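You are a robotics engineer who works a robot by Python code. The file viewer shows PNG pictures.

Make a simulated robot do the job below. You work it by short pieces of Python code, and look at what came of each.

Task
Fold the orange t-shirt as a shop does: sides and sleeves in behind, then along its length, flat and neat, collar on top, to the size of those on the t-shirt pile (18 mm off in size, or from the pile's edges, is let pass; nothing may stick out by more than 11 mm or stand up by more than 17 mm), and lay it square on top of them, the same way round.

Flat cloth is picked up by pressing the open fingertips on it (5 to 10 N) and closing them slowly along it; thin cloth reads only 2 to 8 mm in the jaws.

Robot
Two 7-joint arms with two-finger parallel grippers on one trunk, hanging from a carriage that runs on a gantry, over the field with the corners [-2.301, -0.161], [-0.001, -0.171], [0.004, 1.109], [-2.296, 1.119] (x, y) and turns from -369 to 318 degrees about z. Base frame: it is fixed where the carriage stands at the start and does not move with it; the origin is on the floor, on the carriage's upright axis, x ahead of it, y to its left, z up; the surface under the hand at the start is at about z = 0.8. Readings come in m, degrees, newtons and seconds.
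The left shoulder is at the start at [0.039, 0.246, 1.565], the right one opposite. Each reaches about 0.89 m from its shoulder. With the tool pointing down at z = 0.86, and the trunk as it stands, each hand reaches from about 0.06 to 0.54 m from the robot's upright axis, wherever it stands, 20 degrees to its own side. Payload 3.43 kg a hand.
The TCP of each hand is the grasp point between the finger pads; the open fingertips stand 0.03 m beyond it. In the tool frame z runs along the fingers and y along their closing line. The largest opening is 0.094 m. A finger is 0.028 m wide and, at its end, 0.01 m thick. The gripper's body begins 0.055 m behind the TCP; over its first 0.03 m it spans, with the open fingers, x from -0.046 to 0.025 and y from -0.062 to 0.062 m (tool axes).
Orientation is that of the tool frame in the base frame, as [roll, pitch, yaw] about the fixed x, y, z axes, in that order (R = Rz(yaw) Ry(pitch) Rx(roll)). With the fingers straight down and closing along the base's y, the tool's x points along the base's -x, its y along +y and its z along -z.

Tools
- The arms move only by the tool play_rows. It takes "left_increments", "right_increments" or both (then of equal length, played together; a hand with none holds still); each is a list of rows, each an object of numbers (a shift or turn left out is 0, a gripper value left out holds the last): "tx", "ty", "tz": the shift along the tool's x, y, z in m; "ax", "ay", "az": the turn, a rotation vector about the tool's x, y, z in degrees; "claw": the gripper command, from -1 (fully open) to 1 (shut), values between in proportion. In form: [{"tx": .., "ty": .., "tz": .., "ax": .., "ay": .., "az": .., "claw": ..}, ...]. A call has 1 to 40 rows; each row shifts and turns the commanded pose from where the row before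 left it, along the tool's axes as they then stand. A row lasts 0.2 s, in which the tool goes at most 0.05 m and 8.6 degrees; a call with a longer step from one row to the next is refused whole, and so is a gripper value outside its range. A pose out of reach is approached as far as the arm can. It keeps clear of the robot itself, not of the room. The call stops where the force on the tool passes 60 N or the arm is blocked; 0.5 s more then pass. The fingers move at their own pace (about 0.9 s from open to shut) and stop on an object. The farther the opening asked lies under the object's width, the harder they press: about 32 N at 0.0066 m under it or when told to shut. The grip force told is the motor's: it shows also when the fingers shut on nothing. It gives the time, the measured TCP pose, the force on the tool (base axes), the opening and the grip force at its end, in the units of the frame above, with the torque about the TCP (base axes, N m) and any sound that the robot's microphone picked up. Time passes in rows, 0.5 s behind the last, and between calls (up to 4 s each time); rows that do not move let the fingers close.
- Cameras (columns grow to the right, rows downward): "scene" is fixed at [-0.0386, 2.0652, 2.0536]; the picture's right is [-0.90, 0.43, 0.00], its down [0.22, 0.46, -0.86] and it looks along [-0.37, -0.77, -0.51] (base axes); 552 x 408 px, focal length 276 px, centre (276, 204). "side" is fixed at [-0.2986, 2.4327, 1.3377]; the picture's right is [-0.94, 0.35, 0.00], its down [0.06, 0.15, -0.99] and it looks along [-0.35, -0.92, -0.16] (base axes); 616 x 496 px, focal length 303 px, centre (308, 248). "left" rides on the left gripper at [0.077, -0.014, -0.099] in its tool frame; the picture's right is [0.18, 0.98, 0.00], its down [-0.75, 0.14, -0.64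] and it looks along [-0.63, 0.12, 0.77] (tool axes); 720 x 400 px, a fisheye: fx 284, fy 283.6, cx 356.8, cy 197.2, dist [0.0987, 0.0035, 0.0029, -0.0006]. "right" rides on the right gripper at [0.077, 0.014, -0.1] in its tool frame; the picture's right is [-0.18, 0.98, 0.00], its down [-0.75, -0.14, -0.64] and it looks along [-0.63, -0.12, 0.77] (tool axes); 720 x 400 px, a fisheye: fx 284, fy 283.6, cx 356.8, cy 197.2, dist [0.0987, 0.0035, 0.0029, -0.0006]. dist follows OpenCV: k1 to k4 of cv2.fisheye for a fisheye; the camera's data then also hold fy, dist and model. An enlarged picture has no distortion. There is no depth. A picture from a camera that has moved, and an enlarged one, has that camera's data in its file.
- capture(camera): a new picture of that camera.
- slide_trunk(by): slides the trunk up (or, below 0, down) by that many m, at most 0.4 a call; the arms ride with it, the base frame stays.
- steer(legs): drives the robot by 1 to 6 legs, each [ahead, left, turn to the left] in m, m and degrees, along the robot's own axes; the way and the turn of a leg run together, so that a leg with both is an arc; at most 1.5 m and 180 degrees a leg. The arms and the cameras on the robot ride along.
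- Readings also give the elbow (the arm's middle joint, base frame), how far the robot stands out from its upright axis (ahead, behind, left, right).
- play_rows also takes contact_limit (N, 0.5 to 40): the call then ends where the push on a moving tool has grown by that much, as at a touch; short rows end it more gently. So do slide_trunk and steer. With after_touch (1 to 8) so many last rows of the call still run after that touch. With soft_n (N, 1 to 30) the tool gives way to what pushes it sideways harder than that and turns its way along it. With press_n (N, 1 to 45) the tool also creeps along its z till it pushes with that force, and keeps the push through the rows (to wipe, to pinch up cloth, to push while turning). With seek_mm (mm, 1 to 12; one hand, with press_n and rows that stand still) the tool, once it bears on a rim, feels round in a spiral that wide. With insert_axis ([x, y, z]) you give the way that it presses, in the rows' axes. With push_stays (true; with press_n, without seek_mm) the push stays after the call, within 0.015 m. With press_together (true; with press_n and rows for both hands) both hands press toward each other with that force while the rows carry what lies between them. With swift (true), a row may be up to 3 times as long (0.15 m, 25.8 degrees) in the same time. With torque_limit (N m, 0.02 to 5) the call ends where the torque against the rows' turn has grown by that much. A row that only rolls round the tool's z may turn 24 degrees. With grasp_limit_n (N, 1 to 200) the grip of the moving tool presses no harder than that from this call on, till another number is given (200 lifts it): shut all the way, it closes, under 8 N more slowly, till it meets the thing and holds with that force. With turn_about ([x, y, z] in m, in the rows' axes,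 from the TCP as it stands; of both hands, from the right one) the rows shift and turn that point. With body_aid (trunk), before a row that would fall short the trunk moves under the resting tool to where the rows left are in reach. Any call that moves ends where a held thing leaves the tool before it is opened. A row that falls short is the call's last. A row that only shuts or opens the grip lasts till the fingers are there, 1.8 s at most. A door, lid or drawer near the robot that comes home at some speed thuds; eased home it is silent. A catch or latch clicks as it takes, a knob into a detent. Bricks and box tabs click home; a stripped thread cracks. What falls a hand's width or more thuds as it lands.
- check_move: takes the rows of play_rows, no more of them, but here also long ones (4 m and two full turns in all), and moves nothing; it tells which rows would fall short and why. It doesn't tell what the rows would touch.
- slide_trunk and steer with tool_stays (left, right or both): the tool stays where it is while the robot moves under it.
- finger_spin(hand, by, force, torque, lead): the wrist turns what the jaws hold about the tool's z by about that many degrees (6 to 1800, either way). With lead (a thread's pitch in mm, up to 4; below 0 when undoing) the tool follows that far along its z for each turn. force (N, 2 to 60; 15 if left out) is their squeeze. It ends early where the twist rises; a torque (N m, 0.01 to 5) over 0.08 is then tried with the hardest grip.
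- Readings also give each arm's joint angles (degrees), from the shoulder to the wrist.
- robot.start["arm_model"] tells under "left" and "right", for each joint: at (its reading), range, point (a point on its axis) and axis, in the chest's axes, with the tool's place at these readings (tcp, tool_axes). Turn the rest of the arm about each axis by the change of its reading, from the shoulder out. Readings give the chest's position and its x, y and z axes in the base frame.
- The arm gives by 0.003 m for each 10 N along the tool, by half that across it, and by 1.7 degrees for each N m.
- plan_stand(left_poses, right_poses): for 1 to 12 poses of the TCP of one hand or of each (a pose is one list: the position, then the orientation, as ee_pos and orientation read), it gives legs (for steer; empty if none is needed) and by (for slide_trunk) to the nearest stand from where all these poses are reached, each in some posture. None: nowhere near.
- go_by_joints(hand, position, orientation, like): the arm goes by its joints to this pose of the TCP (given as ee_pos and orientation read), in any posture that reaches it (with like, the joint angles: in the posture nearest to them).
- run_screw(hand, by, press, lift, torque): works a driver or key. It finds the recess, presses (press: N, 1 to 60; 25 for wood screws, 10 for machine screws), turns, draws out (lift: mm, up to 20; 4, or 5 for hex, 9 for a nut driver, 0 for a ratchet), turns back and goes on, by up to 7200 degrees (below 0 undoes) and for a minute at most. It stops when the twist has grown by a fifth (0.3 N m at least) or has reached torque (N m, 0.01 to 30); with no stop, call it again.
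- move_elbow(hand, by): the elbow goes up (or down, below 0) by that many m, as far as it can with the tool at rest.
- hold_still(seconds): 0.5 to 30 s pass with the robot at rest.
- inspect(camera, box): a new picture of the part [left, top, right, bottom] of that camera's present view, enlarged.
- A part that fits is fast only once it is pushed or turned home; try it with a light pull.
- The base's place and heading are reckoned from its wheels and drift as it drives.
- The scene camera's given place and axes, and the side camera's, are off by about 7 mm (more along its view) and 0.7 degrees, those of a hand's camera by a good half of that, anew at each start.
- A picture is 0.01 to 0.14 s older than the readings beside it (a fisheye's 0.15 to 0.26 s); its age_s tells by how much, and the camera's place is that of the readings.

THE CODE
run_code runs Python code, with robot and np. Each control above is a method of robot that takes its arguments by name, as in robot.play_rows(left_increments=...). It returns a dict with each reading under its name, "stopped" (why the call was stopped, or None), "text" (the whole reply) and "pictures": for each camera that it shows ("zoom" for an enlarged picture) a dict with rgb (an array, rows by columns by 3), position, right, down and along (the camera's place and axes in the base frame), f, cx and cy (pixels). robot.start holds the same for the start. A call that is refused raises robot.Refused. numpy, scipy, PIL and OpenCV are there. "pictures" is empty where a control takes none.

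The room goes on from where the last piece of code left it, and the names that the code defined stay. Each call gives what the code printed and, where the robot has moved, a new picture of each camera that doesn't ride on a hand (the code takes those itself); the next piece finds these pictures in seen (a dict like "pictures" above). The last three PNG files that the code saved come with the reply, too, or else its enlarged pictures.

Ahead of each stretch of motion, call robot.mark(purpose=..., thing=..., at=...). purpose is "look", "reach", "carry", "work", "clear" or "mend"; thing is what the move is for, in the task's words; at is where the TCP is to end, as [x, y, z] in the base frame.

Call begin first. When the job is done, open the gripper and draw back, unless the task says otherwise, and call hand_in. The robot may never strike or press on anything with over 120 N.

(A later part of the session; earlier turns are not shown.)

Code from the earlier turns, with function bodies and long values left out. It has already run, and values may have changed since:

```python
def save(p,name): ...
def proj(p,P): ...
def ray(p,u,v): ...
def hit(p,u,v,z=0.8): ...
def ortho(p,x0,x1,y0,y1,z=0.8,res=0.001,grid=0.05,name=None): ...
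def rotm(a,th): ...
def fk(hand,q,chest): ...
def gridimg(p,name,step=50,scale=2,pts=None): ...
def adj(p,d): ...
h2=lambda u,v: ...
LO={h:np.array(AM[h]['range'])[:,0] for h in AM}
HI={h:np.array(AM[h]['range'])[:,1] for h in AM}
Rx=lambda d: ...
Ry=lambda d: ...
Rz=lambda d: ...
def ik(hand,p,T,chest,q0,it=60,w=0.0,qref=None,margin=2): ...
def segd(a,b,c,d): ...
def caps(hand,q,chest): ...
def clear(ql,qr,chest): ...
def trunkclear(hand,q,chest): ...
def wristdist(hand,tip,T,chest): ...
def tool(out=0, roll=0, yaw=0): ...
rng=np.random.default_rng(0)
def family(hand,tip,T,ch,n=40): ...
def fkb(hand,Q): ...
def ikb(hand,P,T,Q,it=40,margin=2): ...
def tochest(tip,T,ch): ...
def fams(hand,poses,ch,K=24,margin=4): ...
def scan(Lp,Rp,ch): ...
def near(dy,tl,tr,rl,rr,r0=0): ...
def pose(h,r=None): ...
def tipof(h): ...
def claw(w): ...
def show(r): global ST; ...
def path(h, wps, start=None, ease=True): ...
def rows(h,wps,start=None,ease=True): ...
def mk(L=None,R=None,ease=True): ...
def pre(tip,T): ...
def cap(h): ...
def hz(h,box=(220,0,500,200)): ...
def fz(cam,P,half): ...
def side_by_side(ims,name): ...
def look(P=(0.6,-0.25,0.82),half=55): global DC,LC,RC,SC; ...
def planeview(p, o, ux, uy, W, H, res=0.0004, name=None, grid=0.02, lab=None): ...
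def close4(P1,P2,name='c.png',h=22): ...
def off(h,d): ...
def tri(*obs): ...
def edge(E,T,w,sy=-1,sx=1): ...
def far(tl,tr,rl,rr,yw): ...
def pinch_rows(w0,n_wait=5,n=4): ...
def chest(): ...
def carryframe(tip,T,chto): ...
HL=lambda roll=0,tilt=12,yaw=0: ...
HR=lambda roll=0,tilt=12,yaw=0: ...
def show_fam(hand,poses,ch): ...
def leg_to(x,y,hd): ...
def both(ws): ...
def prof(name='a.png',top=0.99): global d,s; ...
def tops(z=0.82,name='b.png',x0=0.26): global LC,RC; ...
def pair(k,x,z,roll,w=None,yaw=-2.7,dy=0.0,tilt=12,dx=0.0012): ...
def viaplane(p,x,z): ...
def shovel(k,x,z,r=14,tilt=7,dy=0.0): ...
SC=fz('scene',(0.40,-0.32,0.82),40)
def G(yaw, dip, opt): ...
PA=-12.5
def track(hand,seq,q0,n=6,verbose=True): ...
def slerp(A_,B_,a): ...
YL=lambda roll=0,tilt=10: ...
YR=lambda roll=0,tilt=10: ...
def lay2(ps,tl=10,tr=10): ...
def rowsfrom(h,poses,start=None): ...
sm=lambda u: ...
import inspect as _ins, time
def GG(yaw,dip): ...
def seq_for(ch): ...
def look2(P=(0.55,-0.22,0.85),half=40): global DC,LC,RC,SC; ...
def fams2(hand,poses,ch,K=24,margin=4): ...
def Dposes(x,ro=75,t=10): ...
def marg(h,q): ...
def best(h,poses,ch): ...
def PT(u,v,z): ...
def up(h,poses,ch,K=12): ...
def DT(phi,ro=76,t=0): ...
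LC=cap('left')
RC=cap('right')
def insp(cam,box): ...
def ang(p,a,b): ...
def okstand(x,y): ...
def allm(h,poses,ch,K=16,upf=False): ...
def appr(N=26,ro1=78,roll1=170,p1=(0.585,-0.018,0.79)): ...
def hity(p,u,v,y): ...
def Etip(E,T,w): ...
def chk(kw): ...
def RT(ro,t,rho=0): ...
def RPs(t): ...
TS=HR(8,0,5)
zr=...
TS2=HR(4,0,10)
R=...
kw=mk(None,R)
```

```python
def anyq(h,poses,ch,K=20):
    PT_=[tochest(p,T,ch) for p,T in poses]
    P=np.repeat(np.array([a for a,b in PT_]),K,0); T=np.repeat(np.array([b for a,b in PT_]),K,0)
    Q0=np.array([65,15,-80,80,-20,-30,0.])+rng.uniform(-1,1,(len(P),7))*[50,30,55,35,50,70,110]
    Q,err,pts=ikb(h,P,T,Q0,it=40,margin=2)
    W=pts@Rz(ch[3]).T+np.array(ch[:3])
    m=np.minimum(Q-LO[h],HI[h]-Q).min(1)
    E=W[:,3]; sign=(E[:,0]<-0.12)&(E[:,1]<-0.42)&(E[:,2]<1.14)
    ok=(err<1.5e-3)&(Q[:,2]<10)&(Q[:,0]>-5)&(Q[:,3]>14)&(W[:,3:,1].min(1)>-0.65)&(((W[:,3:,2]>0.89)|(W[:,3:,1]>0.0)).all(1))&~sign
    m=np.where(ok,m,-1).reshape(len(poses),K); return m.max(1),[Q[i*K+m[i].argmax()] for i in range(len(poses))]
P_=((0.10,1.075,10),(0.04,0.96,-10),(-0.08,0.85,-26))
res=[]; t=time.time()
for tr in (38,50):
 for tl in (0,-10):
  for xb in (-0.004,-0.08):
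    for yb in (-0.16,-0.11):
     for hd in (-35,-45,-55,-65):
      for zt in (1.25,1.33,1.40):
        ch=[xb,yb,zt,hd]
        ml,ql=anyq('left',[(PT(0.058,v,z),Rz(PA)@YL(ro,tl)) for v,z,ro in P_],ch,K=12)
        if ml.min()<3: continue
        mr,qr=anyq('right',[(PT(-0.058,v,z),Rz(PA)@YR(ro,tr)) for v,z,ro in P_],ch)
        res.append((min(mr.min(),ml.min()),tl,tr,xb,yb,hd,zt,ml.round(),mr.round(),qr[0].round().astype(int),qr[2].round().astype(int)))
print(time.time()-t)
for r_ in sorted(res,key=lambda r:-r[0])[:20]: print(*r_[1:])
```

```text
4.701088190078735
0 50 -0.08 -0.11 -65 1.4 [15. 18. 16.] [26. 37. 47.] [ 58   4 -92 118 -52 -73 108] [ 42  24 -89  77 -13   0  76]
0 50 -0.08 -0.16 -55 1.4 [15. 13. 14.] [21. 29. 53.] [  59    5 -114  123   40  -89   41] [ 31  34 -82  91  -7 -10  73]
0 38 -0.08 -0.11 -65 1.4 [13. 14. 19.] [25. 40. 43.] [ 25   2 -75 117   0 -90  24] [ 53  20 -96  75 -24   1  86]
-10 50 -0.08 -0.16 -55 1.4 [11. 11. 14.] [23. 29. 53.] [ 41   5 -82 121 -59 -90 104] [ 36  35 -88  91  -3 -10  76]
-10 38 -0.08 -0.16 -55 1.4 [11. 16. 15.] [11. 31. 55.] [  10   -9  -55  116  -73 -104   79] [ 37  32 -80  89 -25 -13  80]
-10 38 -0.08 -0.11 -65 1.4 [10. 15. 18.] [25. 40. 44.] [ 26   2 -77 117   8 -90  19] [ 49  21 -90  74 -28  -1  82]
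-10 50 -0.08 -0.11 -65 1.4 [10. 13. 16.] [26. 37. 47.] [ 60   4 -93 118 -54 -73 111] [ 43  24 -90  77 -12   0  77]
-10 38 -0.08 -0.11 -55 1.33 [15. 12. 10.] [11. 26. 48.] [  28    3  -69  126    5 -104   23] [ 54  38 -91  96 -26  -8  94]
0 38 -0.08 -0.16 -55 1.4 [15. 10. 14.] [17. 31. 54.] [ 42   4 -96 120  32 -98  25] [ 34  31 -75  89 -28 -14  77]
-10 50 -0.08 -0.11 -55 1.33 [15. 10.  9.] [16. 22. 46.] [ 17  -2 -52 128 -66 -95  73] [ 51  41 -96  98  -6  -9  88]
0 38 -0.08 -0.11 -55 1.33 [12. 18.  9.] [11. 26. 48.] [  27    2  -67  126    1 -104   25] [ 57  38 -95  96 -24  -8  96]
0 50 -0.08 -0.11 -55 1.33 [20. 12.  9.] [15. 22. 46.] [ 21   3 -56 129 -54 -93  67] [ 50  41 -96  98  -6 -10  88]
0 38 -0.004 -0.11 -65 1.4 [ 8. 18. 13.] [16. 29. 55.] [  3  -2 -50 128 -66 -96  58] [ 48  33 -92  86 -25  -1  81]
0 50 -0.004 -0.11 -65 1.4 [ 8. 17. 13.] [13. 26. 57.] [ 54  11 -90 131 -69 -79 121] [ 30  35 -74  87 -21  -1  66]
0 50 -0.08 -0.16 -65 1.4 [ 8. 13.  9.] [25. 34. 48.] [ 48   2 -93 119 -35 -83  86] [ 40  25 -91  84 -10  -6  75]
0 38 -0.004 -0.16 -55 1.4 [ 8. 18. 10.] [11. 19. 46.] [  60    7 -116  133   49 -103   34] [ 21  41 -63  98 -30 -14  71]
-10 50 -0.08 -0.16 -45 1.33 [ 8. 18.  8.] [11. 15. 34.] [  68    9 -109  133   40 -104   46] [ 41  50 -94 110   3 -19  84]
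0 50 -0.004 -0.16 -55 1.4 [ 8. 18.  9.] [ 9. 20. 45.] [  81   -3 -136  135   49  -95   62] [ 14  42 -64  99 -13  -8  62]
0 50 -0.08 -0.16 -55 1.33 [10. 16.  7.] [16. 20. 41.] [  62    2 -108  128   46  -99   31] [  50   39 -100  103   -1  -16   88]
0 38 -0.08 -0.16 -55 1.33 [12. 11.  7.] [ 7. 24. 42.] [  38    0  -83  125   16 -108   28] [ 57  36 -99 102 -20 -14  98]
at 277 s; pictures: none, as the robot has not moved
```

```python
res=[]; t=time.time()
for tr in (38,46):
 for xb,yb in ((-0.06,0.04),(-0.11,0.05),(-0.16,0.07),(-0.20,0.10),(-0.12,0.0),(-0.18,0.03)):
  for hd in (-10,-18,-26,-34):
    for zt in (1.313,1.36):
        ch=[xb,yb,zt,hd]
        ml,ql=anyq('left',[([0.478,-0.03,0.79],YL(70,-4)),([0.478,-0.082,0.815],YL(70,-4)),([0.478,-0.07,0.95],YL(45,-4)),([0.45,-0.03,1.075],YL(22,-4))],ch,K=10)
        if ml.min()<5: continue
        mr,qr=anyq('right',[([0.35,-0.025,0.79],YR(66,tr)),([0.375,-0.075,0.815],YR(66,tr)),([0.375,-0.07,0.95],YR(43,tr)),([0.347,-0.03,1.075],YR(22,tr))],ch,K=24)
        res.append((min(mr.min(),ml.min()),tr,xb,yb,hd,zt,ml.round(),mr.round(),round(wristdist('left',np.array([0.478,-0.03,0.79]),YL(70,-4),ch),3),qr[0].round().astype(int),qr[3].round().astype(int)))
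print(time.time()-t)
for r_ in sorted(res,key=lambda r:-r[0])[:16]: print(*r_[1:])
```

```text
3.8691606521606445
46 -0.11 0.05 -10 1.313 [42. 40. 43. 27.] [9. 9. 7. 7.] 0.673 [  47   -8 -120   61    0 -106   63] [ 126  -16 -122  119  -76  -19 -157]
46 -0.16 0.07 -18 1.313 [32. 36. 48. 32.] [ 6. 14. 18. 12.] 0.687 [  46  -17 -124   45    7  -92   53] [  47    9  -68  111   -2 -103   42]
46 -0.11 0.05 -18 1.313 [51. 53. 50. 31.] [ 7. 14. 11.  5.] 0.648 [  46  -16 -125   54    1 -100   60] [  48    9  -74  118   -1 -110   47]
46 -0.06 0.04 -18 1.36 [54. 53. 46. 26.] [ 4. 13.  9.  4.] 0.647 [  38  -19 -132   47    6 -100   61] [  49   12  -87  122    0 -111   58]
38 -0.11 0.05 -10 1.313 [42. 41. 40. 27.] [8. 7. 3. 8.] 0.673 [  41  -15 -100   46  -45 -107   95] [ 129  -15 -123  115  -70   -9 -163]
46 -0.12 0.0 -10 1.313 [41. 46. 48. 16.] [ 5. 11.  6.  3.] 0.674 [  43  -18 -119   47   -3 -102   63] [ 121  -20 -118  109  -81  -18 -161]
46 -0.06 0.04 -26 1.313 [69. 65. 38. 19.] [ 2. 10.  9.  3.] 0.59 [  44  -21 -131   57    0 -103   62] [  49    4  -82  120    2 -112   48]
38 -0.11 0.05 -18 1.313 [54. 53. 48. 25.] [ 4. 12.  7.  2.] 0.648 [  43  -19 -118   47    2 -101   55] [ 131  -21 -121  110  -66   -8 -169]
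38 -0.06 0.04 -10 1.313 [51. 48. 49. 32.] [-1. -1. -1.  6.] 0.636 [  42  -10 -115   60    0 -112   62] [ 128  -16 -116  122  -78   -8 -154]
38 -0.06 0.04 -10 1.36 [43. 42. 47. 34.] [ 9.  7. -1.  3.] 0.67 [  37  -14 -116   47   -4 -106   67] [ 119  -19 -120  118  -81  -15 -152]
38 -0.06 0.04 -18 1.313 [60. 59. 45. 32.] [ 6.  5. -1.  3.] 0.612 [  41  -16 -120   56    0 -109   60] [ 127  -20 -113  116  -77  -10 -161]
38 -0.06 0.04 -18 1.36 [53. 54. 49. 31.] [-1. 11.  6. -1.] 0.647 [  4 -17 -69  47  81 -20 -43] [-16 -21 -56 119  75 -31 -79]
38 -0.06 0.04 -26 1.313 [61. 66. 37. 26.] [-1.  8.  5. -1.] 0.59 [  1 -20 -72  53  82 -15 -53] [  38    1  -69  117  -13 -111   47]
38 -0.06 0.04 -26 1.36 [62. 58. 42. 22.] [-1.  4. 10.  3.] 0.627 [  41  -17 -121   56  -17 -100   74] [  42    2  -79  114   -2 -112   47]
38 -0.06 0.04 -34 1.313 [63. 59. 31.  9.] [-1. -1.  9. -1.] 0.571 [  45  -17 -119   67  -21 -102   71] [  40    0  -75  114   -5 -100   41]
38 -0.06 0.04 -34 1.36 [68. 70. 37. 20.] [-1. -1. 14.  7.] 0.609 [  46  -10 -122   74   -9  -98   63] [  43   -4  -82  110    1 -108   42]
at 277 s; pictures: none, as the robot has not moved
```

```python
def virt(tip,T,ch):
    c=chest(); p,T2=carryframe(tip,T,ch); p=np.array(p); p[2]+=c[2]-ch[2]; return p,T2,None
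def vchk(seq):
    L_=[virt(s[0],s[1],s[4]) for s in seq]; R_=[virt(s[2],s[3],s[4]) for s in seq]
    r=robot.check_move(left_increments=rowsfrom('left',L_),right_increments=rowsfrom('right',R_)); return r['text']
def pair_at(c,yaw,ro,tl,tr,hl=0.055,hr=0.055):
    u=Rz(yaw)@np.array([1.,0,0]); c=np.array(c,float)
    return c+hl*u,Rz(yaw)@YL(ro,tl),c-hr*u,Rz(yaw)@YR(ro,tr)
c=chest()
def fullseq(S2,SP,tl,tr,rog):
    S2h=[S2[0],S2[1],c[2],S2[3]]; S2u=[S2[0],S2[1],SP[2],S2[3]]
    pl,Tl=carryframe((0,0,0),np.eye(3),c)
    pr,Tr=carryframe((0.325,-0.01,0.96),YR(45,tr),S2h)
    seq=[([0.485,-0.03,0.843],DT(180,78),[0.495,-0.265,0.88],TS2,c),([0.485,-0.015,0.846],DT(180,78),pr,Tr,c)]
    seq+=[([0.478,-0.02,0.795],YL(rog+6,tl),[0.335,-0.02,0.795],YR(rog,tr),S2),([0.478,-0.075,0.785],YL(rog+6,tl),[0.372,-0.07,0.785],YR(rog,tr),S2),([0.478,-0.085,0.82],YL(rog+6,tl),[0.378,-0.08,0.82],YR(rog,tr),S2)]
    dz=SP[2]-S2[2]
    seq+=[([0.478,-0.095,1.075-dz],YL(rog-14,tl),[0.378,-0.09,1.075-dz],YR(rog-20,tr),S2)]
    pre=pair_at(PT(0,0.10,1.075),PA,8,tl,tr)
    a,b=virt(pre[0],pre[1],SP)[:2],virt(pre[2],pre[3],SP)[:2]
    m0=seq[-1]; a0=virt(m0[0],m0[1],S2); b0=virt(m0[2],m0[3],S2)
    for s in (0.33,0.66): seq.append((a0[0]*(1-s)+a[0]*s,slerp(a0[1],a[1],s),b0[0]*(1-s)+b[0]*s,slerp(b0[1],b[1],s),c))
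    for v,z,ro in ((0.10,1.075,8),(0.085,1.02,2),(0.04,0.96,-10),(-0.03,0.89,-20),(-0.08,0.85,-26),(-0.11,0.92,-22)):
        seq.append(pair_at(PT(0,v,z),PA,ro,tl,tr)+(SP,))
    return seq
for S2 in ([-0.22,0.09,1.2,-22],[-0.22,0.09,1.16,-24],[-0.24,0.12,1.16,-24]):
  for tr in (42,50):
    print(S2,tr); print('  ',vchk(fullseq(S2,[-0.08,-0.11,1.40,-63],-6,tr,64)))
```

```text
[-0.22, 0.09, 1.2, -22] 42
   left hand would fall short: row 13, 14 (row 13: joint 3 at its end (1 is at the shoulder); short by 0.031 m and 3.0 degrees; the last pose is in reach with the trunk moved by -0.15 m; with body_aid the robot looks for a place from which the rows are in reach)
[-0.22, 0.09, 1.2, -22] 50
   left hand would fall short: row 13, 14 (row 13: joint 3 at its end (1 is at the shoulder); short by 0.031 m and 3.0 degrees; the last pose is in reach with the trunk moved by -0.15 m; with body_aid the robot looks for a place from which the rows are in reach)
[-0.22, 0.09, 1.16, -24] 42
   left hand would fall short: row 13, 14 (row 13: joint 3 at its end (1 is at the shoulder); short by 0.031 m and 3.0 degrees; the last pose is in reach with the trunk moved by -0.15 m; with body_aid the robot looks for a place from which the rows are in reach)
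[-0.22, 0.09, 1.16, -24] 50
   left hand would fall short: row 13, 14 (row 13: joint 3 at its end (1 is at the shoulder); short by 0.031 m and 3.0 degrees; the last pose is in reach with the trunk moved by -0.15 m; with body_aid the robot looks for a place from which the rows are in reach)
[-0.24, 0.12, 1.16, -24] 42
   left hand would fall short: row 13, 14 (row 13: joint 3 at its end (1 is at the shoulder); short by 0.031 m and 3.0 degrees; the last pose is in reach with the trunk moved by -0.15 m; with body_aid the robot looks for a place from which the rows are in reach)
[-0.24, 0.12, 1.16, -24] 50
   left hand would fall short: row 13, 14 (row 13: joint 3 at its end (1 is at the shoulder); short by 0.031 m and 3.0 degrees; the last pose is in reach with the trunk moved by -0.15 m; with body_aid the robot looks for a place from which the rows are in reach)
at 277 s; pictures: scene, side
```

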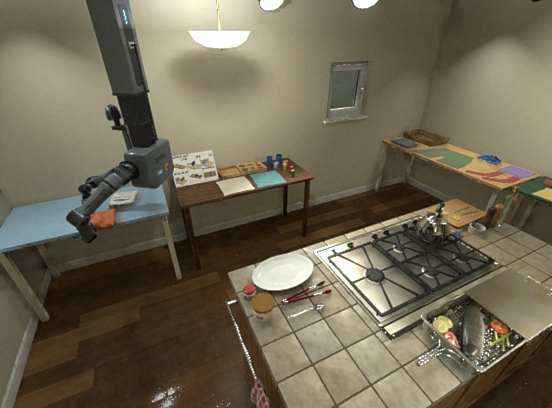

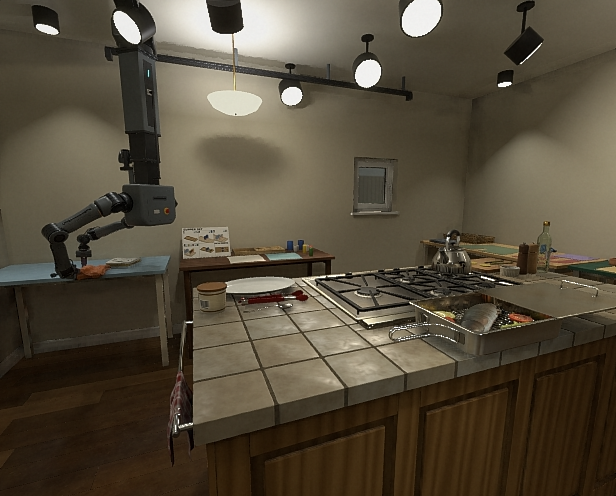

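```python
S2=[-0.22,0.09,1.18,-23]
for SP in ([-0.04,-0.15,1.38,-63],[-0.04,-0.15,1.34,-63],[-0.08,-0.16,1.36,-65],[-0.04,-0.12,1.34,-68],[-0.02,-0.16,1.36,-58]):
  for tl in (0,):
    print(SP,tl,vchk(fullseq(S2,SP,tl,44,64))[:260])
```

```text
[-0.04, -0.15, 1.38, -63] 0 every row is in reach
[-0.04, -0.15, 1.34, -63] 0 every row is in reach
[-0.08, -0.16, 1.36, -65] 0 every row is in reach
[-0.04, -0.12, 1.34, -68] 0 right hand would fall short: row 11 (row 11: the arm would meet the robot's body; short by 0.027 m and 4.0 degrees; another posture of the arm reaches the last pose; with body_aid the robot looks for a place from which the rows are in reach)
[-0.02, -0.16, 1.36, -58] 0 every row is in reach
at 277 s; pictures: scene, side
```

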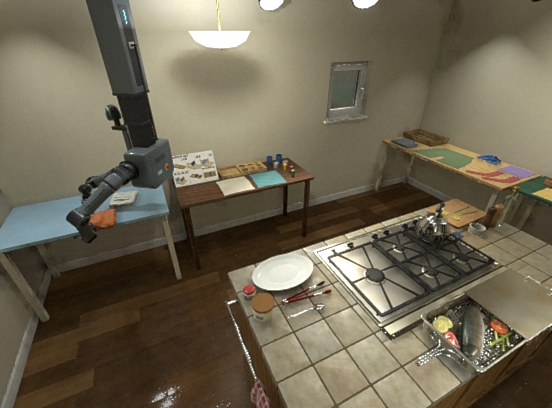

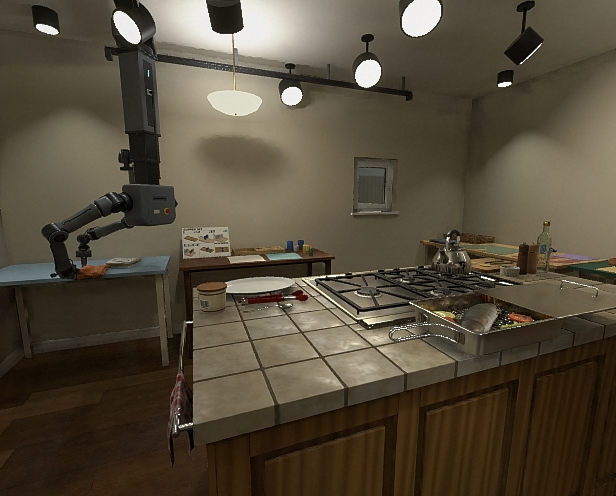

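```python
S2=[-0.22,0.09,1.18,-23]; SP=[-0.04,-0.15,1.36,-62]; TL_,TR_=0,44
c=chest(); S2h=[S2[0],S2[1],c[2],S2[3]]
pr,Tr=carryframe((0.318,0.0,0.975),YR(48,TR_),S2h); print(pr,Tr[:,2])
tl,T=tipof('left'),pose('left')[1]
L=[(1,tl,T,0.014),(4,tl,T,0.014),(11,tl-0.045*T[:,2]+[0,0,-0.006],T,0.014),(18,[0.49,0.0,0.845],YL(74,0),0.07)]
R=[(3,[0.497,-0.275,0.862],TS2,0.004),(18,pr,Tr,0.07)]
kw=mk(L,R)
if chk(kw):
    robot.mark(purpose='clear',thing='orange t-shirt',at=[0.49,0.029,0.853])
    r=robot.play_rows(**kw); show(r)
    look2((0.42,-0.12,0.82),22)
    planeview(LC,(0.58,-0.05,0.88),(-1,0,0),(0,0,-1),0.28,0.13,res=0.0003,name='p.png',grid=0.01)
```

```text
[ 0.48596769 -0.13851115  0.975     ] [ 0.56248928 -0.67225371 -0.48133228]
left_increments 18 max step 0.0084 0.83
right_increments 18 max step 0.0186 10.4
every row is in reach
Traceback (most recent call last):
  File "code141", line 11, in <module>
    r=robot.play_rows(**kw); show(r)
Refused: row 8 steps farther than a row can; nothing moved
at 277 s; pictures: scene, side
```

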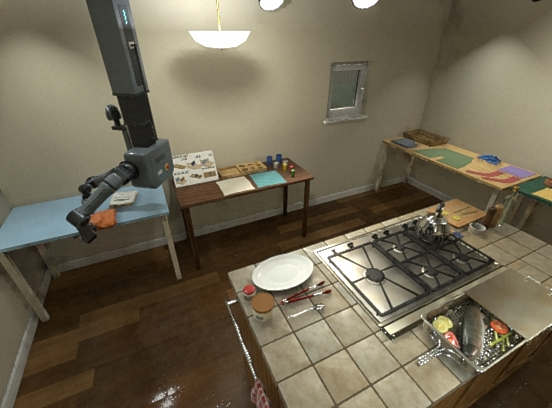

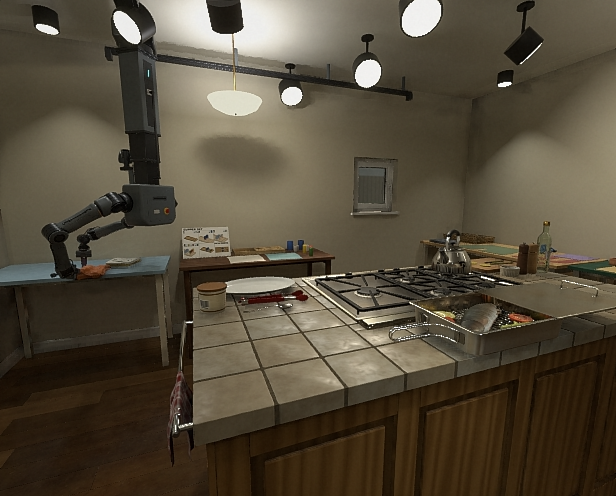

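```python
def chk(kw):
    ok=True
    for k,v in kw.items():
        a=max(np.linalg.norm([r.get(a,0) for a in ('tx','ty','tz')]) for r in v); b=max(np.linalg.norm([r.get(a,0) for a in ('ax','ay','az')]) for r in v)
        print(k,len(v),'max step',round(a,4),round(b,2)); ok&=(a<0.0495 and b<8.55)
    r=robot.check_move(**kw); print(r['text']); return ok and 'every row is in reach' in r['text']
L=[(1,tl,T,0.014),(4,tl,T,0.014),(12,tl-0.045*T[:,2]+[0,0,-0.006],T,0.014),(22,[0.49,0.0,0.845],YL(74,0),0.07)]
R=[(3,[0.497,-0.275,0.862],TS2,0.004),(22,pr,Tr,0.07)]
kw=mk(L,R)
if chk(kw):
    r=robot.play_rows(**kw); show(r)
    look2((0.42,-0.12,0.82),22)
    planeview(LC,(0.58,-0.05,0.88),(-1,0,0),(0,0,-1),0.28,0.13,res=0.0003,name='p.png',grid=0.01)
```

```text
left_increments 22 max step 0.0074 0.58
right_increments 22 max step 0.0188 8.21
every row is in reach
t 281.3 stopped: None
left tip [ 4.904e-01 -1.000e-04  8.448e-01] z [-0.   -0.96 -0.27] y [-0.   -0.27  0.96] F [1.4, -0.6, -0.9] w 0.0697 g 0.0 q [46, 64, -109, 91, 32, 26, -30] el [0.42, 0.415, 1.185]
right tip [ 0.4876 -0.1378  0.9747] z [ 0.56 -0.67 -0.49] y [ 0.14  0.66 -0.74] F [3.7, -1.2, 2.1] w 0.0704 g 0.2 q [58, -6, -95, 82, -1, -100, 45] el [0.138, -0.2681, 1.135]
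base [-0.0212, 0.0638, -35.5] [-0.0198, 0.0658, 1.3135]
["left joints allow a turn about the tool's z of: [150.0, -220.0]", "right joints allow a turn about the tool's z of: [190.0, -60.0]", 'stops so far: 1']
at 281 s; pictures: scene, side, s.png, h.png, p.png
```

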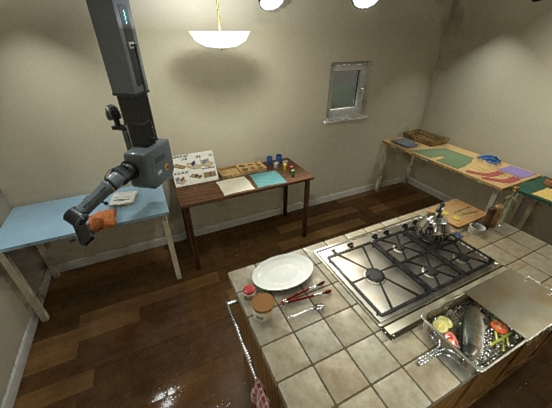

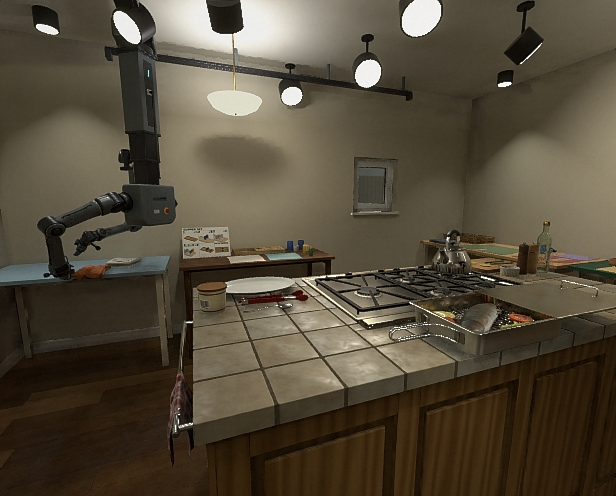

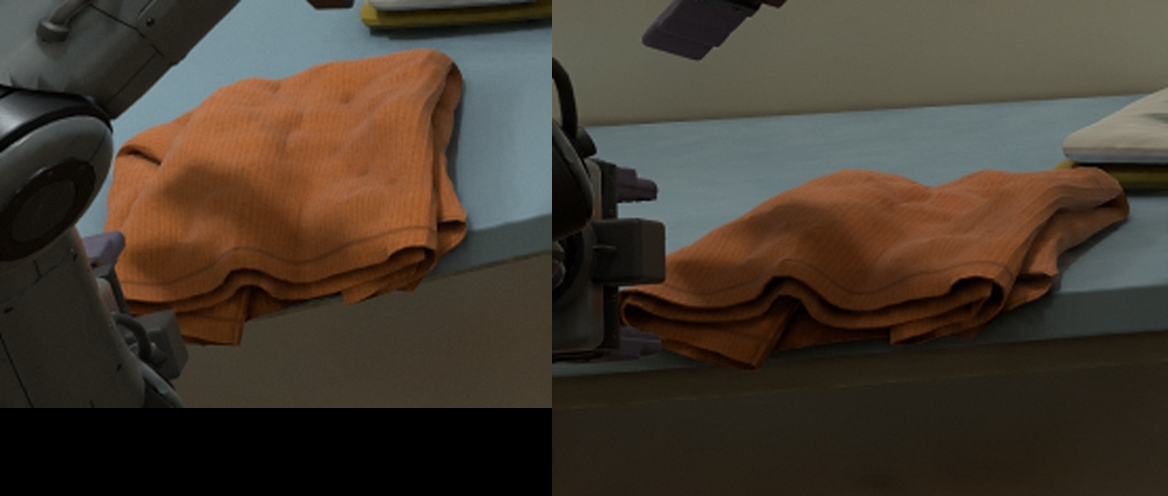

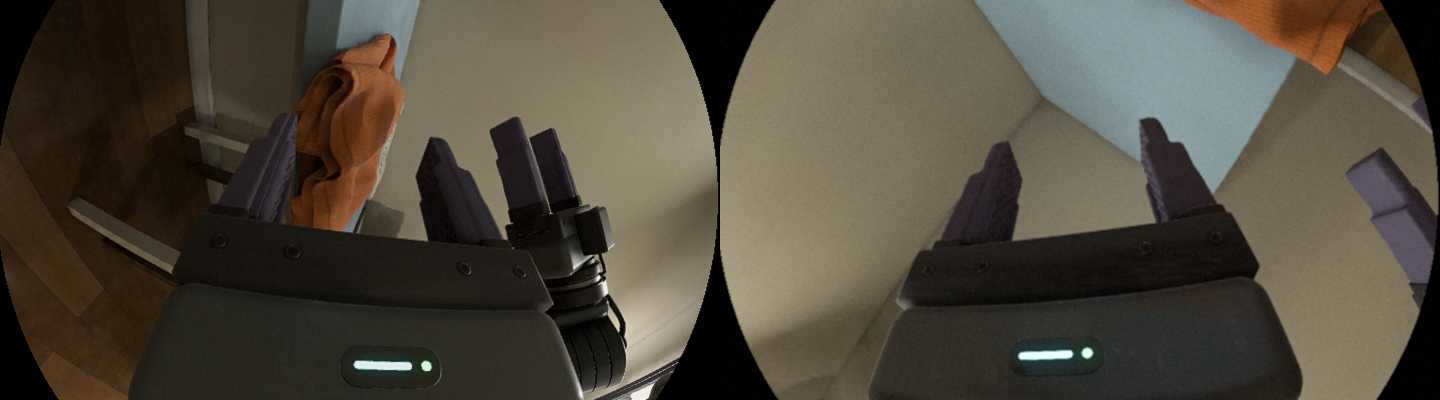

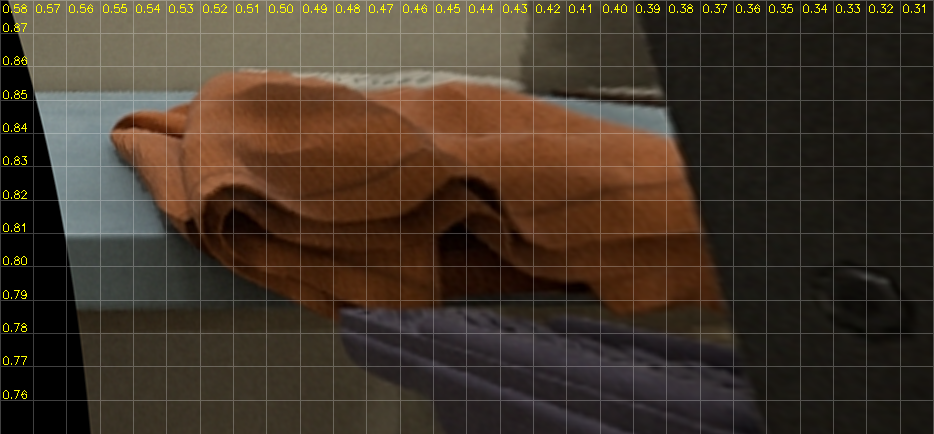

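```python
zl=hz('left',(260,20,440,240)); save(zl,'z.png')
zr=hz('right',(470,0,680,120)); save(zr,'z2.png')
print('+x seam',tri((SC,238,346),(DC,203,369)))
print('-x seam',tri((SC,345,303),(DC,342,343)))
print('-x neck',tri((SC,414,292),(DC,420,337)))
print('-x crease',tri((SC,436,254),(DC,453,290)))
print('-x shoulder',tri((SC,467,226),(DC,505,283)))
a=fz('scene',(0.44,-0.05,0.80),14); b=fz('side',(0.44,-0.05,0.80),15)
side_by_side([a['rgb'],b['rgb']],'s.png')
```

```text
+x seam (array([ 0.4527, -0.0387,  0.7748]), [[-0.8, 0.1], [1.0, -0.3]])
-x seam (array([ 0.3929, -0.0515,  0.7802]), [[0.9, -0.8], [-1.6, 0.4]])
-x neck (array([ 0.3541, -0.0425,  0.7823]), [[1.0, -0.8], [-1.7, 0.4]])
-x crease (array([ 0.3347, -0.037 ,  0.8086]), [[0.8, -0.7], [-1.4, 0.4]])
-x shoulder (array([ 0.3191, -0.0721,  0.8027]), [[1.5, -1.1], [-2.4, 0.6]])
at 281 s; pictures: z.png, z2.png, s.png
```

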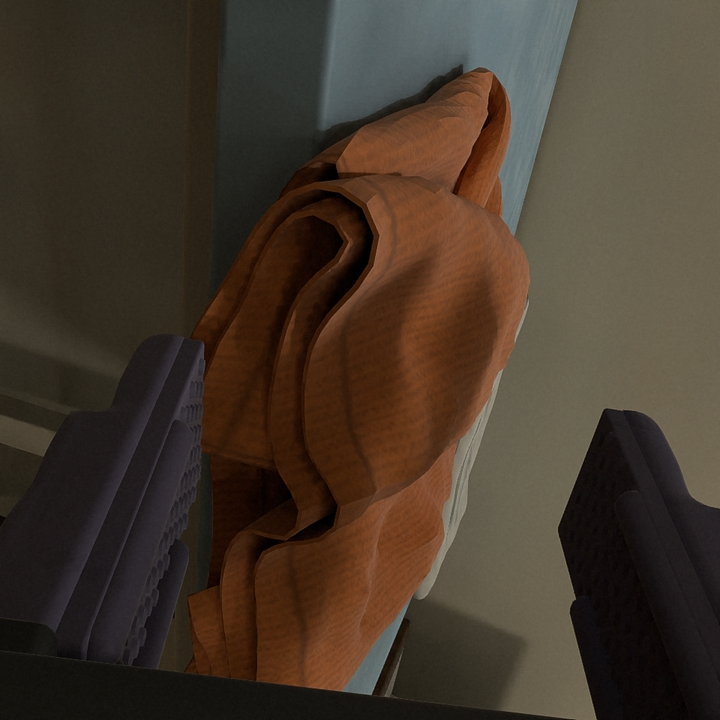

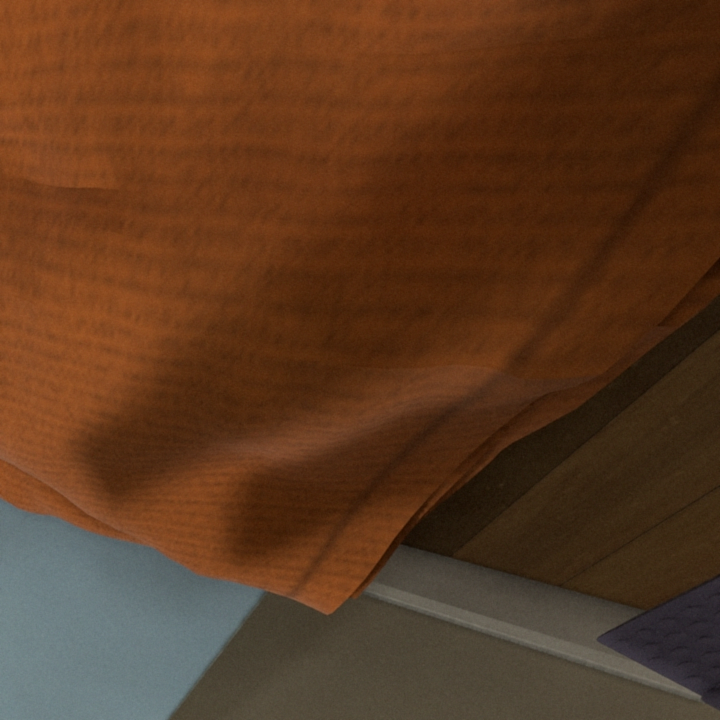

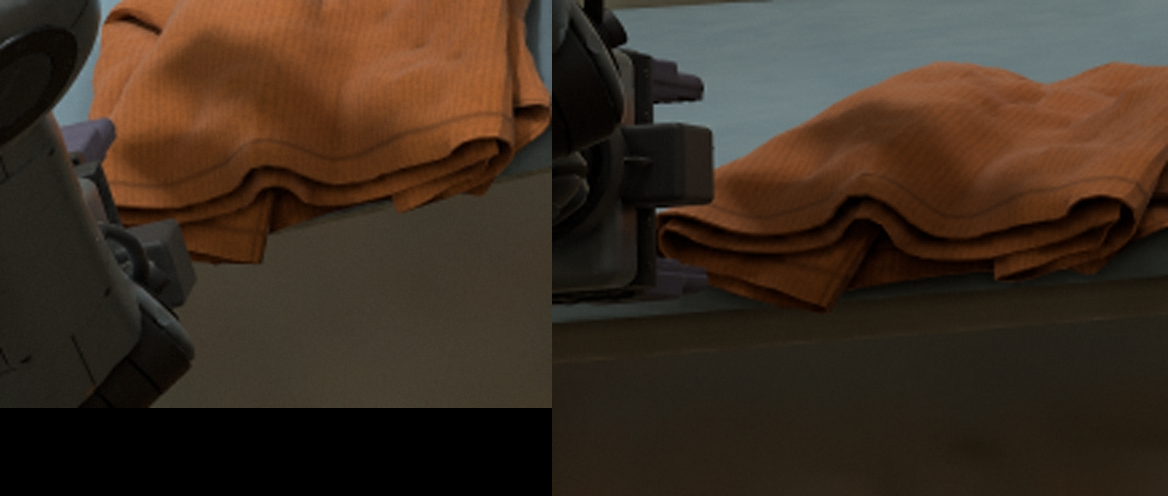

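```python
print('+x crease apex',tri((zr,330,614),(zl,335,183)), tri((zr,330,614),(zl,335,183),(b,105,232)))
print('panel wave top',tri((a,268,169),(b,312,199),(zl,337,529)))
print('+x flap seam',tri((a,262,263),(b,274,311)))
print('-x flap seam',tri((a,399,212),(b,446,280),(zl,189,596)))
print('table edge',hit(zr,268,592,0.8),hit(zr,170,718,0.8))
ortho(RC,0.40,0.60,-0.16,0.0,z=0.805,res=0.0003,grid=0.01,name='o2.png')
```

```text
+x crease apex (array([ 0.5221, -0.0529,  0.8157]), [[9.3, -5.9], [10.3, -8.0]]) (array([ 0.5219, -0.0531,  0.8156]), [[9.5, -6.6], [10.0, -7.1], [-22.3, -6.7]])
panel wave top (array([ 0.4373, -0.0489,  0.8278]), [[-8.6, -13.4], [-2.1, -15.2], [-2.3, 0.1]])
+x flap seam (array([ 0.4523, -0.0403,  0.7745]), [[-2.1, 0.7], [2.7, -0.8]])
-x flap seam (array([ 0.3923, -0.053 ,  0.7847]), [[-3.3, -12.3], [0.0, -11.9], [-1.6, -0.1]])
table edge [ 0.54041311 -0.07736653  0.8       ] [ 0.65352778 -0.07855859  0.8       ]
at 281 s; pictures: o2.png
```

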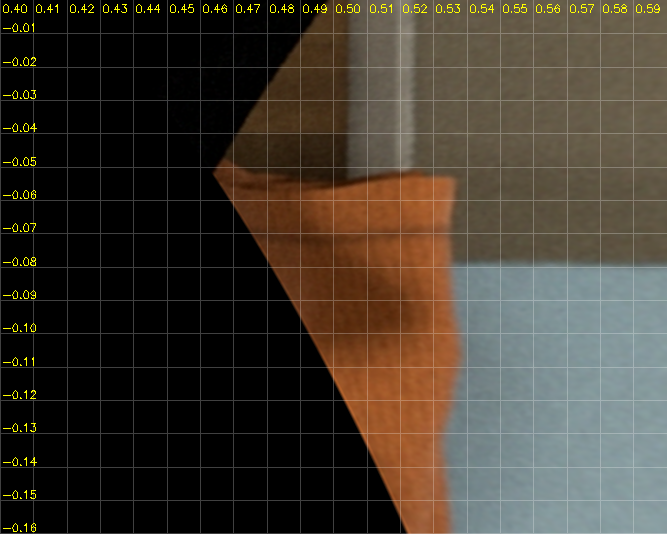

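```python
def leg(c,x,y,hd):
    th=hd-c[2]; d=Rz(-c[2]-th/2)@np.array([x-c[0],y-c[1],0]); k=1 if abs(th)<1e-3 else np.radians(th/2)/np.sin(np.radians(th/2))
    return [float(d[0]*k),float(d[1]*k),float(th)]
c=chest()
legs=[leg((c[0],c[1],c[3]),-0.125,0.035,-30),leg((-0.125,0.035,-30),S2[0],S2[1],S2[3])]; print(legs)
robot.mark(purpose='reach',thing='orange t-shirt',at=[0.486,-0.056,0.826])
r=robot.steer(legs=legs); show(r)
if not r['stopped']:
    r=robot.slide_trunk(by=S2[2]-chest()[2]); show(r)
    r=robot.hold_still(seconds=0.5)
    look2((0.42,-0.10,0.82),22)
```

```text
[[-0.07184287097066833, -0.0828463207436978, 5.5], [-0.10962781187496179, 0.0068368488719103985, 7.0]]
t 283.6 stopped: None
left tip [0.2908 0.1322 0.8443] z [ 0.2  -0.94 -0.27] y [ 0.06 -0.27  0.96] F [0.6, 1.3, -1.6] w 0.0697 g 0.1 q [46, 64, -109, 91, 32, 26, -30] el [0.133, 0.522, 1.185]
right tip [ 0.3178 -0.0034  0.9746] z [ 0.69 -0.53 -0.49] y [-0.    0.67 -0.74] F [4.5, 1.3, 4.7] w 0.0704 g 0.1 q [58, -6, -95, 82, -1, -100, 45] el [0.005, -0.207, 1.135]
base [-0.2193, 0.0825, -23.1] [-0.2213, 0.0858, 1.3135]
['stops so far: 1']
t 285.9 stopped: None
left tip [0.2913 0.132  0.7117] z [ 0.2  -0.94 -0.27] y [ 0.06 -0.27  0.96] F [0.8, 0.3, -1.5] w 0.0697 g 0.1 q [45, 64, -109, 91, 32, 26, -30] el [0.132, 0.522, 1.052]
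right tip [ 0.3184 -0.0035  0.8418] z [ 0.69 -0.53 -0.49] y [-0.    0.67 -0.74] F [5.8, 1.8, 2.5] w 0.0704 g 0.1 q [58, -6, -95, 82, -1, -100, 46] el [0.005, -0.207, 1.002]
base [-0.2196, 0.0827, -23.1] [-0.221, 0.0859, 1.1803]
['stops so far: 1']
at 286 s; pictures: scene, side, s.png, h.png
```

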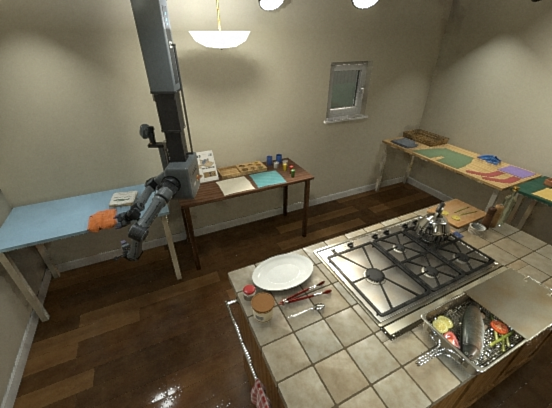

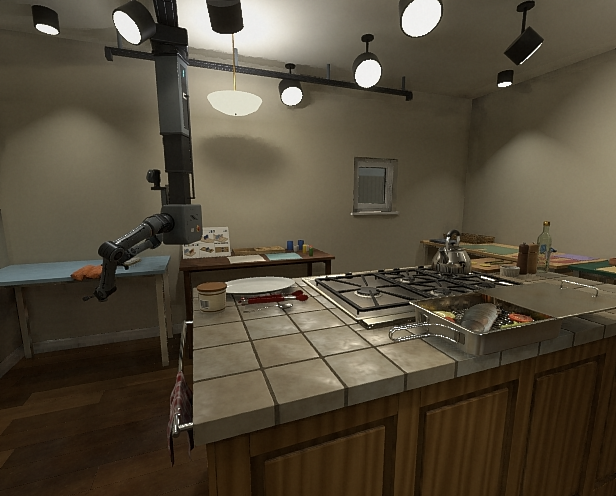

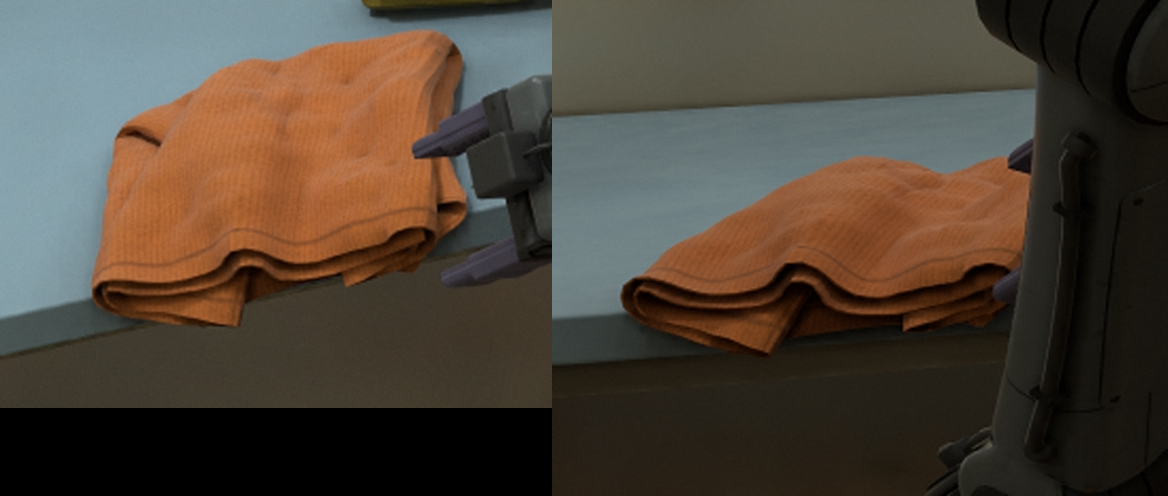

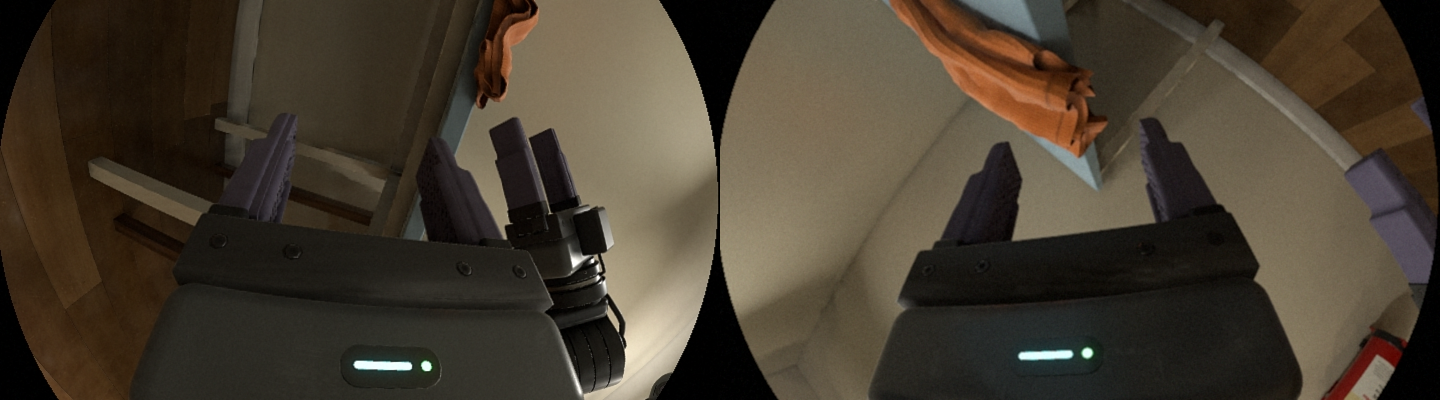

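```python
zr=hz('right',(310,50,430,170)); save(zr,'z2.png'); print(zr['position'])
zl=hz('left',(440,0,560,120)); save(zl,'z.png'); print(zl['position'])
planeview(zr,(0.36,-0.12,0.85),(0,1,0),(0,0,-1),0.11,0.10,res=0.00015,name='p.png',grid=0.01)
```

```text
[0.172  0.0353 0.8586]
[0.3393 0.2736 0.7334]
at 286 s; pictures: z2.png, z.png, p.png
```

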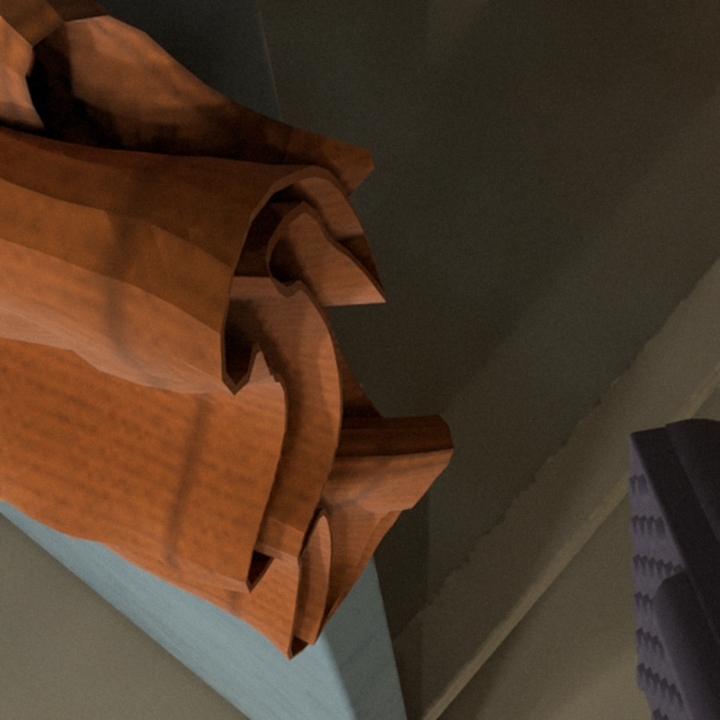

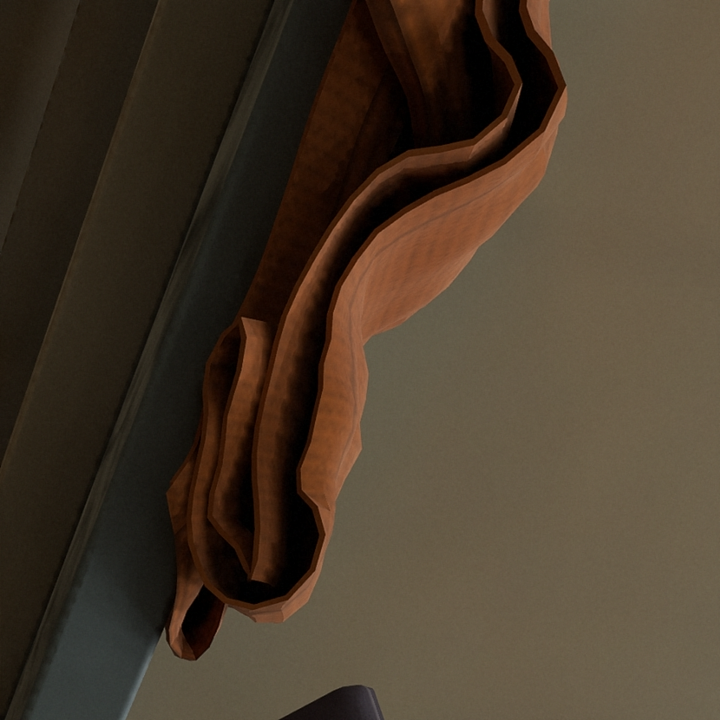

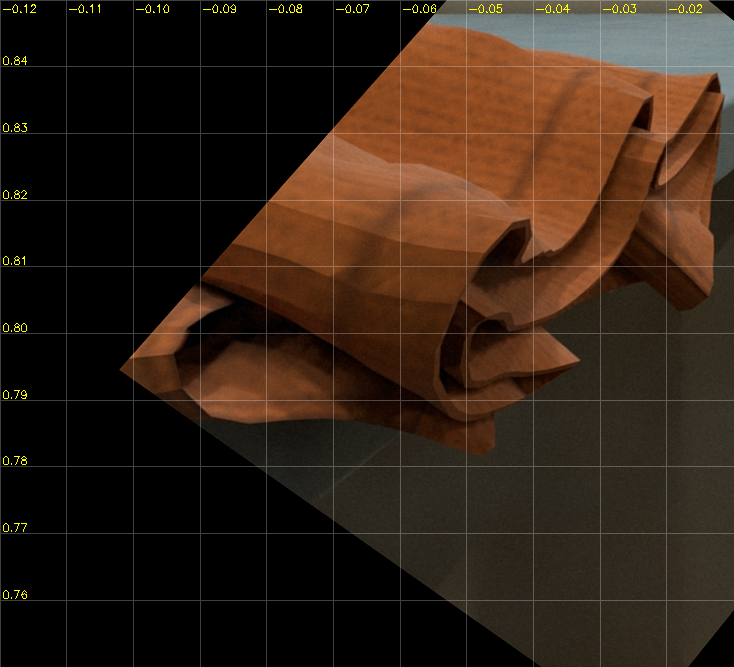

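```python
print('-x neck',tri((zr,372,160),(zl,167,494)))
print('-x flap seam',tri((zr,385,302),(zl,243,318)))
print('-x crease',tri((zr,268,195),(zl,255,610)))
print('-x crease top',tri((zr,234,392),(zl,335,507)))
print('wave top',tri((zr,250,590),(zl,567,90)))
def plane_line(p,a,b):
    n=np.cross(ray(p,*a),ray(p,*b)); n/=np.linalg.norm(n); return n,n@p['position']
def edge_from(A,B,x):
    M=np.array([A[0],B[0],[1,0,0]]); return np.linalg.solve(M,[A[1],B[1],x]).round(4)
topR=plane_line(zr,(325,640),(352,718)); botR=plane_line(zr,(378,565),(408,718))
topL=plane_line(zl,(162,632),(128,718)); botL=plane_line(zl,(22,718),(208,200))
print('top edge',edge_from(topR,topL,0.35),edge_from(topR,topL,0.5)); print('bottom edge',edge_from(botR,botL,0.35),edge_from(botR,botL,0.5))
print('+x seam',tri((zr,452,452),(LC,*proj(LC,np.array([0.453,-0.043,0.775])))))
```

```text
-x neck (array([ 0.3572, -0.0456,  0.7831]), [[1.3, -3.3], [1.8, -0.3]])
-x flap seam (array([ 0.3939, -0.0456,  0.7841]), [[1.6, -4.2], [3.1, -0.6]])
-x crease (array([ 0.3363, -0.0412,  0.8071]), [[-14.8, 43.2], [-22.6, 3.3]])
-x crease top (array([ 0.3626, -0.0415,  0.8173]), [[-2.6, 7.4], [-5.1, 0.4]])
wave top (array([ 0.443 , -0.0475,  0.8256]), [[-0.8, 2.2], [-2.8, 0.4]])
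top edge [ 0.35   -0.0701  0.7984] [ 0.5    -0.0796  0.7954]
bottom edge [ 0.35   -0.0741  0.7719] [ 0.5    -0.0805  0.7687]
+x seam (array([ 0.4526, -0.0387,  0.7772]), [[6.3, -15.2], [3.0, -0.2]])
at 286 s; pictures: none, as the robot has not moved
```

```python
TLg=YL(76,0)@Rz(-12); TRg=RT(66,44,-20)
print(TLg[:,1].round(2),TRg[:,0].round(2),TRg[:,1].round(2),TRg[:,2].round(2))
EL=np.array([0.489,-0.069,0.765]); ER=np.array([0.374,-0.060,0.768])
pl=Etip(EL+[0,0.058,0.0],TLg,0.09); pr=Etip(ER+[-0.04,0.045,0.0],TRg,0.085); print(pl,pr)
L=[(1,tipof('left')+[0.003,0,0.001],pose('left')[1],0.072),(8,[0.43,0.085,0.765],slerp(pose('left')[1],TLg,0.6),0.085),(15,pl,TLg,0.09)]
R=[(1,tipof('right'),pose('right')[1],0.072),(15,pr,TRg,0.085)]
kw=mk(L,R)
if chk(kw):
    robot.mark(purpose='reach',thing='orange t-shirt',at=[0.489,-0.042,0.817])
    r=robot.play_rows(**kw); show(r)
    look2((0.42,-0.08,0.81),20)
    zr=hz('right',(290,40,470,200)); zl=hz('left',(270,20,470,220)); side_by_side([zl['rgb'],zr['rgb']],'z.png')
```

```text
[ 0.21 -0.24  0.95] [-0.68 -0.74  0.05] [-0.25  0.17 -0.96] [ 0.69 -0.66 -0.29]
[ 0.49835603 -0.02164859  0.80770916] [ 0.34445622 -0.02201933  0.80859121]
left_increments 15 max step 0.0283 1.7
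right_increments 15 max step 0.0052 3.72
every row is in reach
t 289.9 stopped: None
left tip [ 0.4981 -0.0212  0.8067] z [ 0.01 -0.97 -0.24] y [ 0.21 -0.24  0.95] F [1.8, -0.1, -2.4] w 0.0888 g 0.1 q [63, 33, -96, 42, 7, 54, -8] el [0.218, 0.339, 1.039]
right tip [ 0.3441 -0.0217  0.8085] z [ 0.69 -0.66 -0.29] y [-0.24  0.17 -0.96] F [2.6, -1.0, 6.0] w 0.0853 g 0.2 q [60, -14, -105, 63, -13, -99, 33] el [0.017, -0.159, 1.014]
base [-0.2196, 0.0827, -23.1] [-0.2213, 0.0859, 1.1802]
["left joints allow a turn about the tool's z of: [200.0, -230.0]", "right joints allow a turn about the tool's z of: [180.0, -250.0]", 'stops so far: 1']
at 290 s; pictures: scene, side, s.png, h.png, z.png
```

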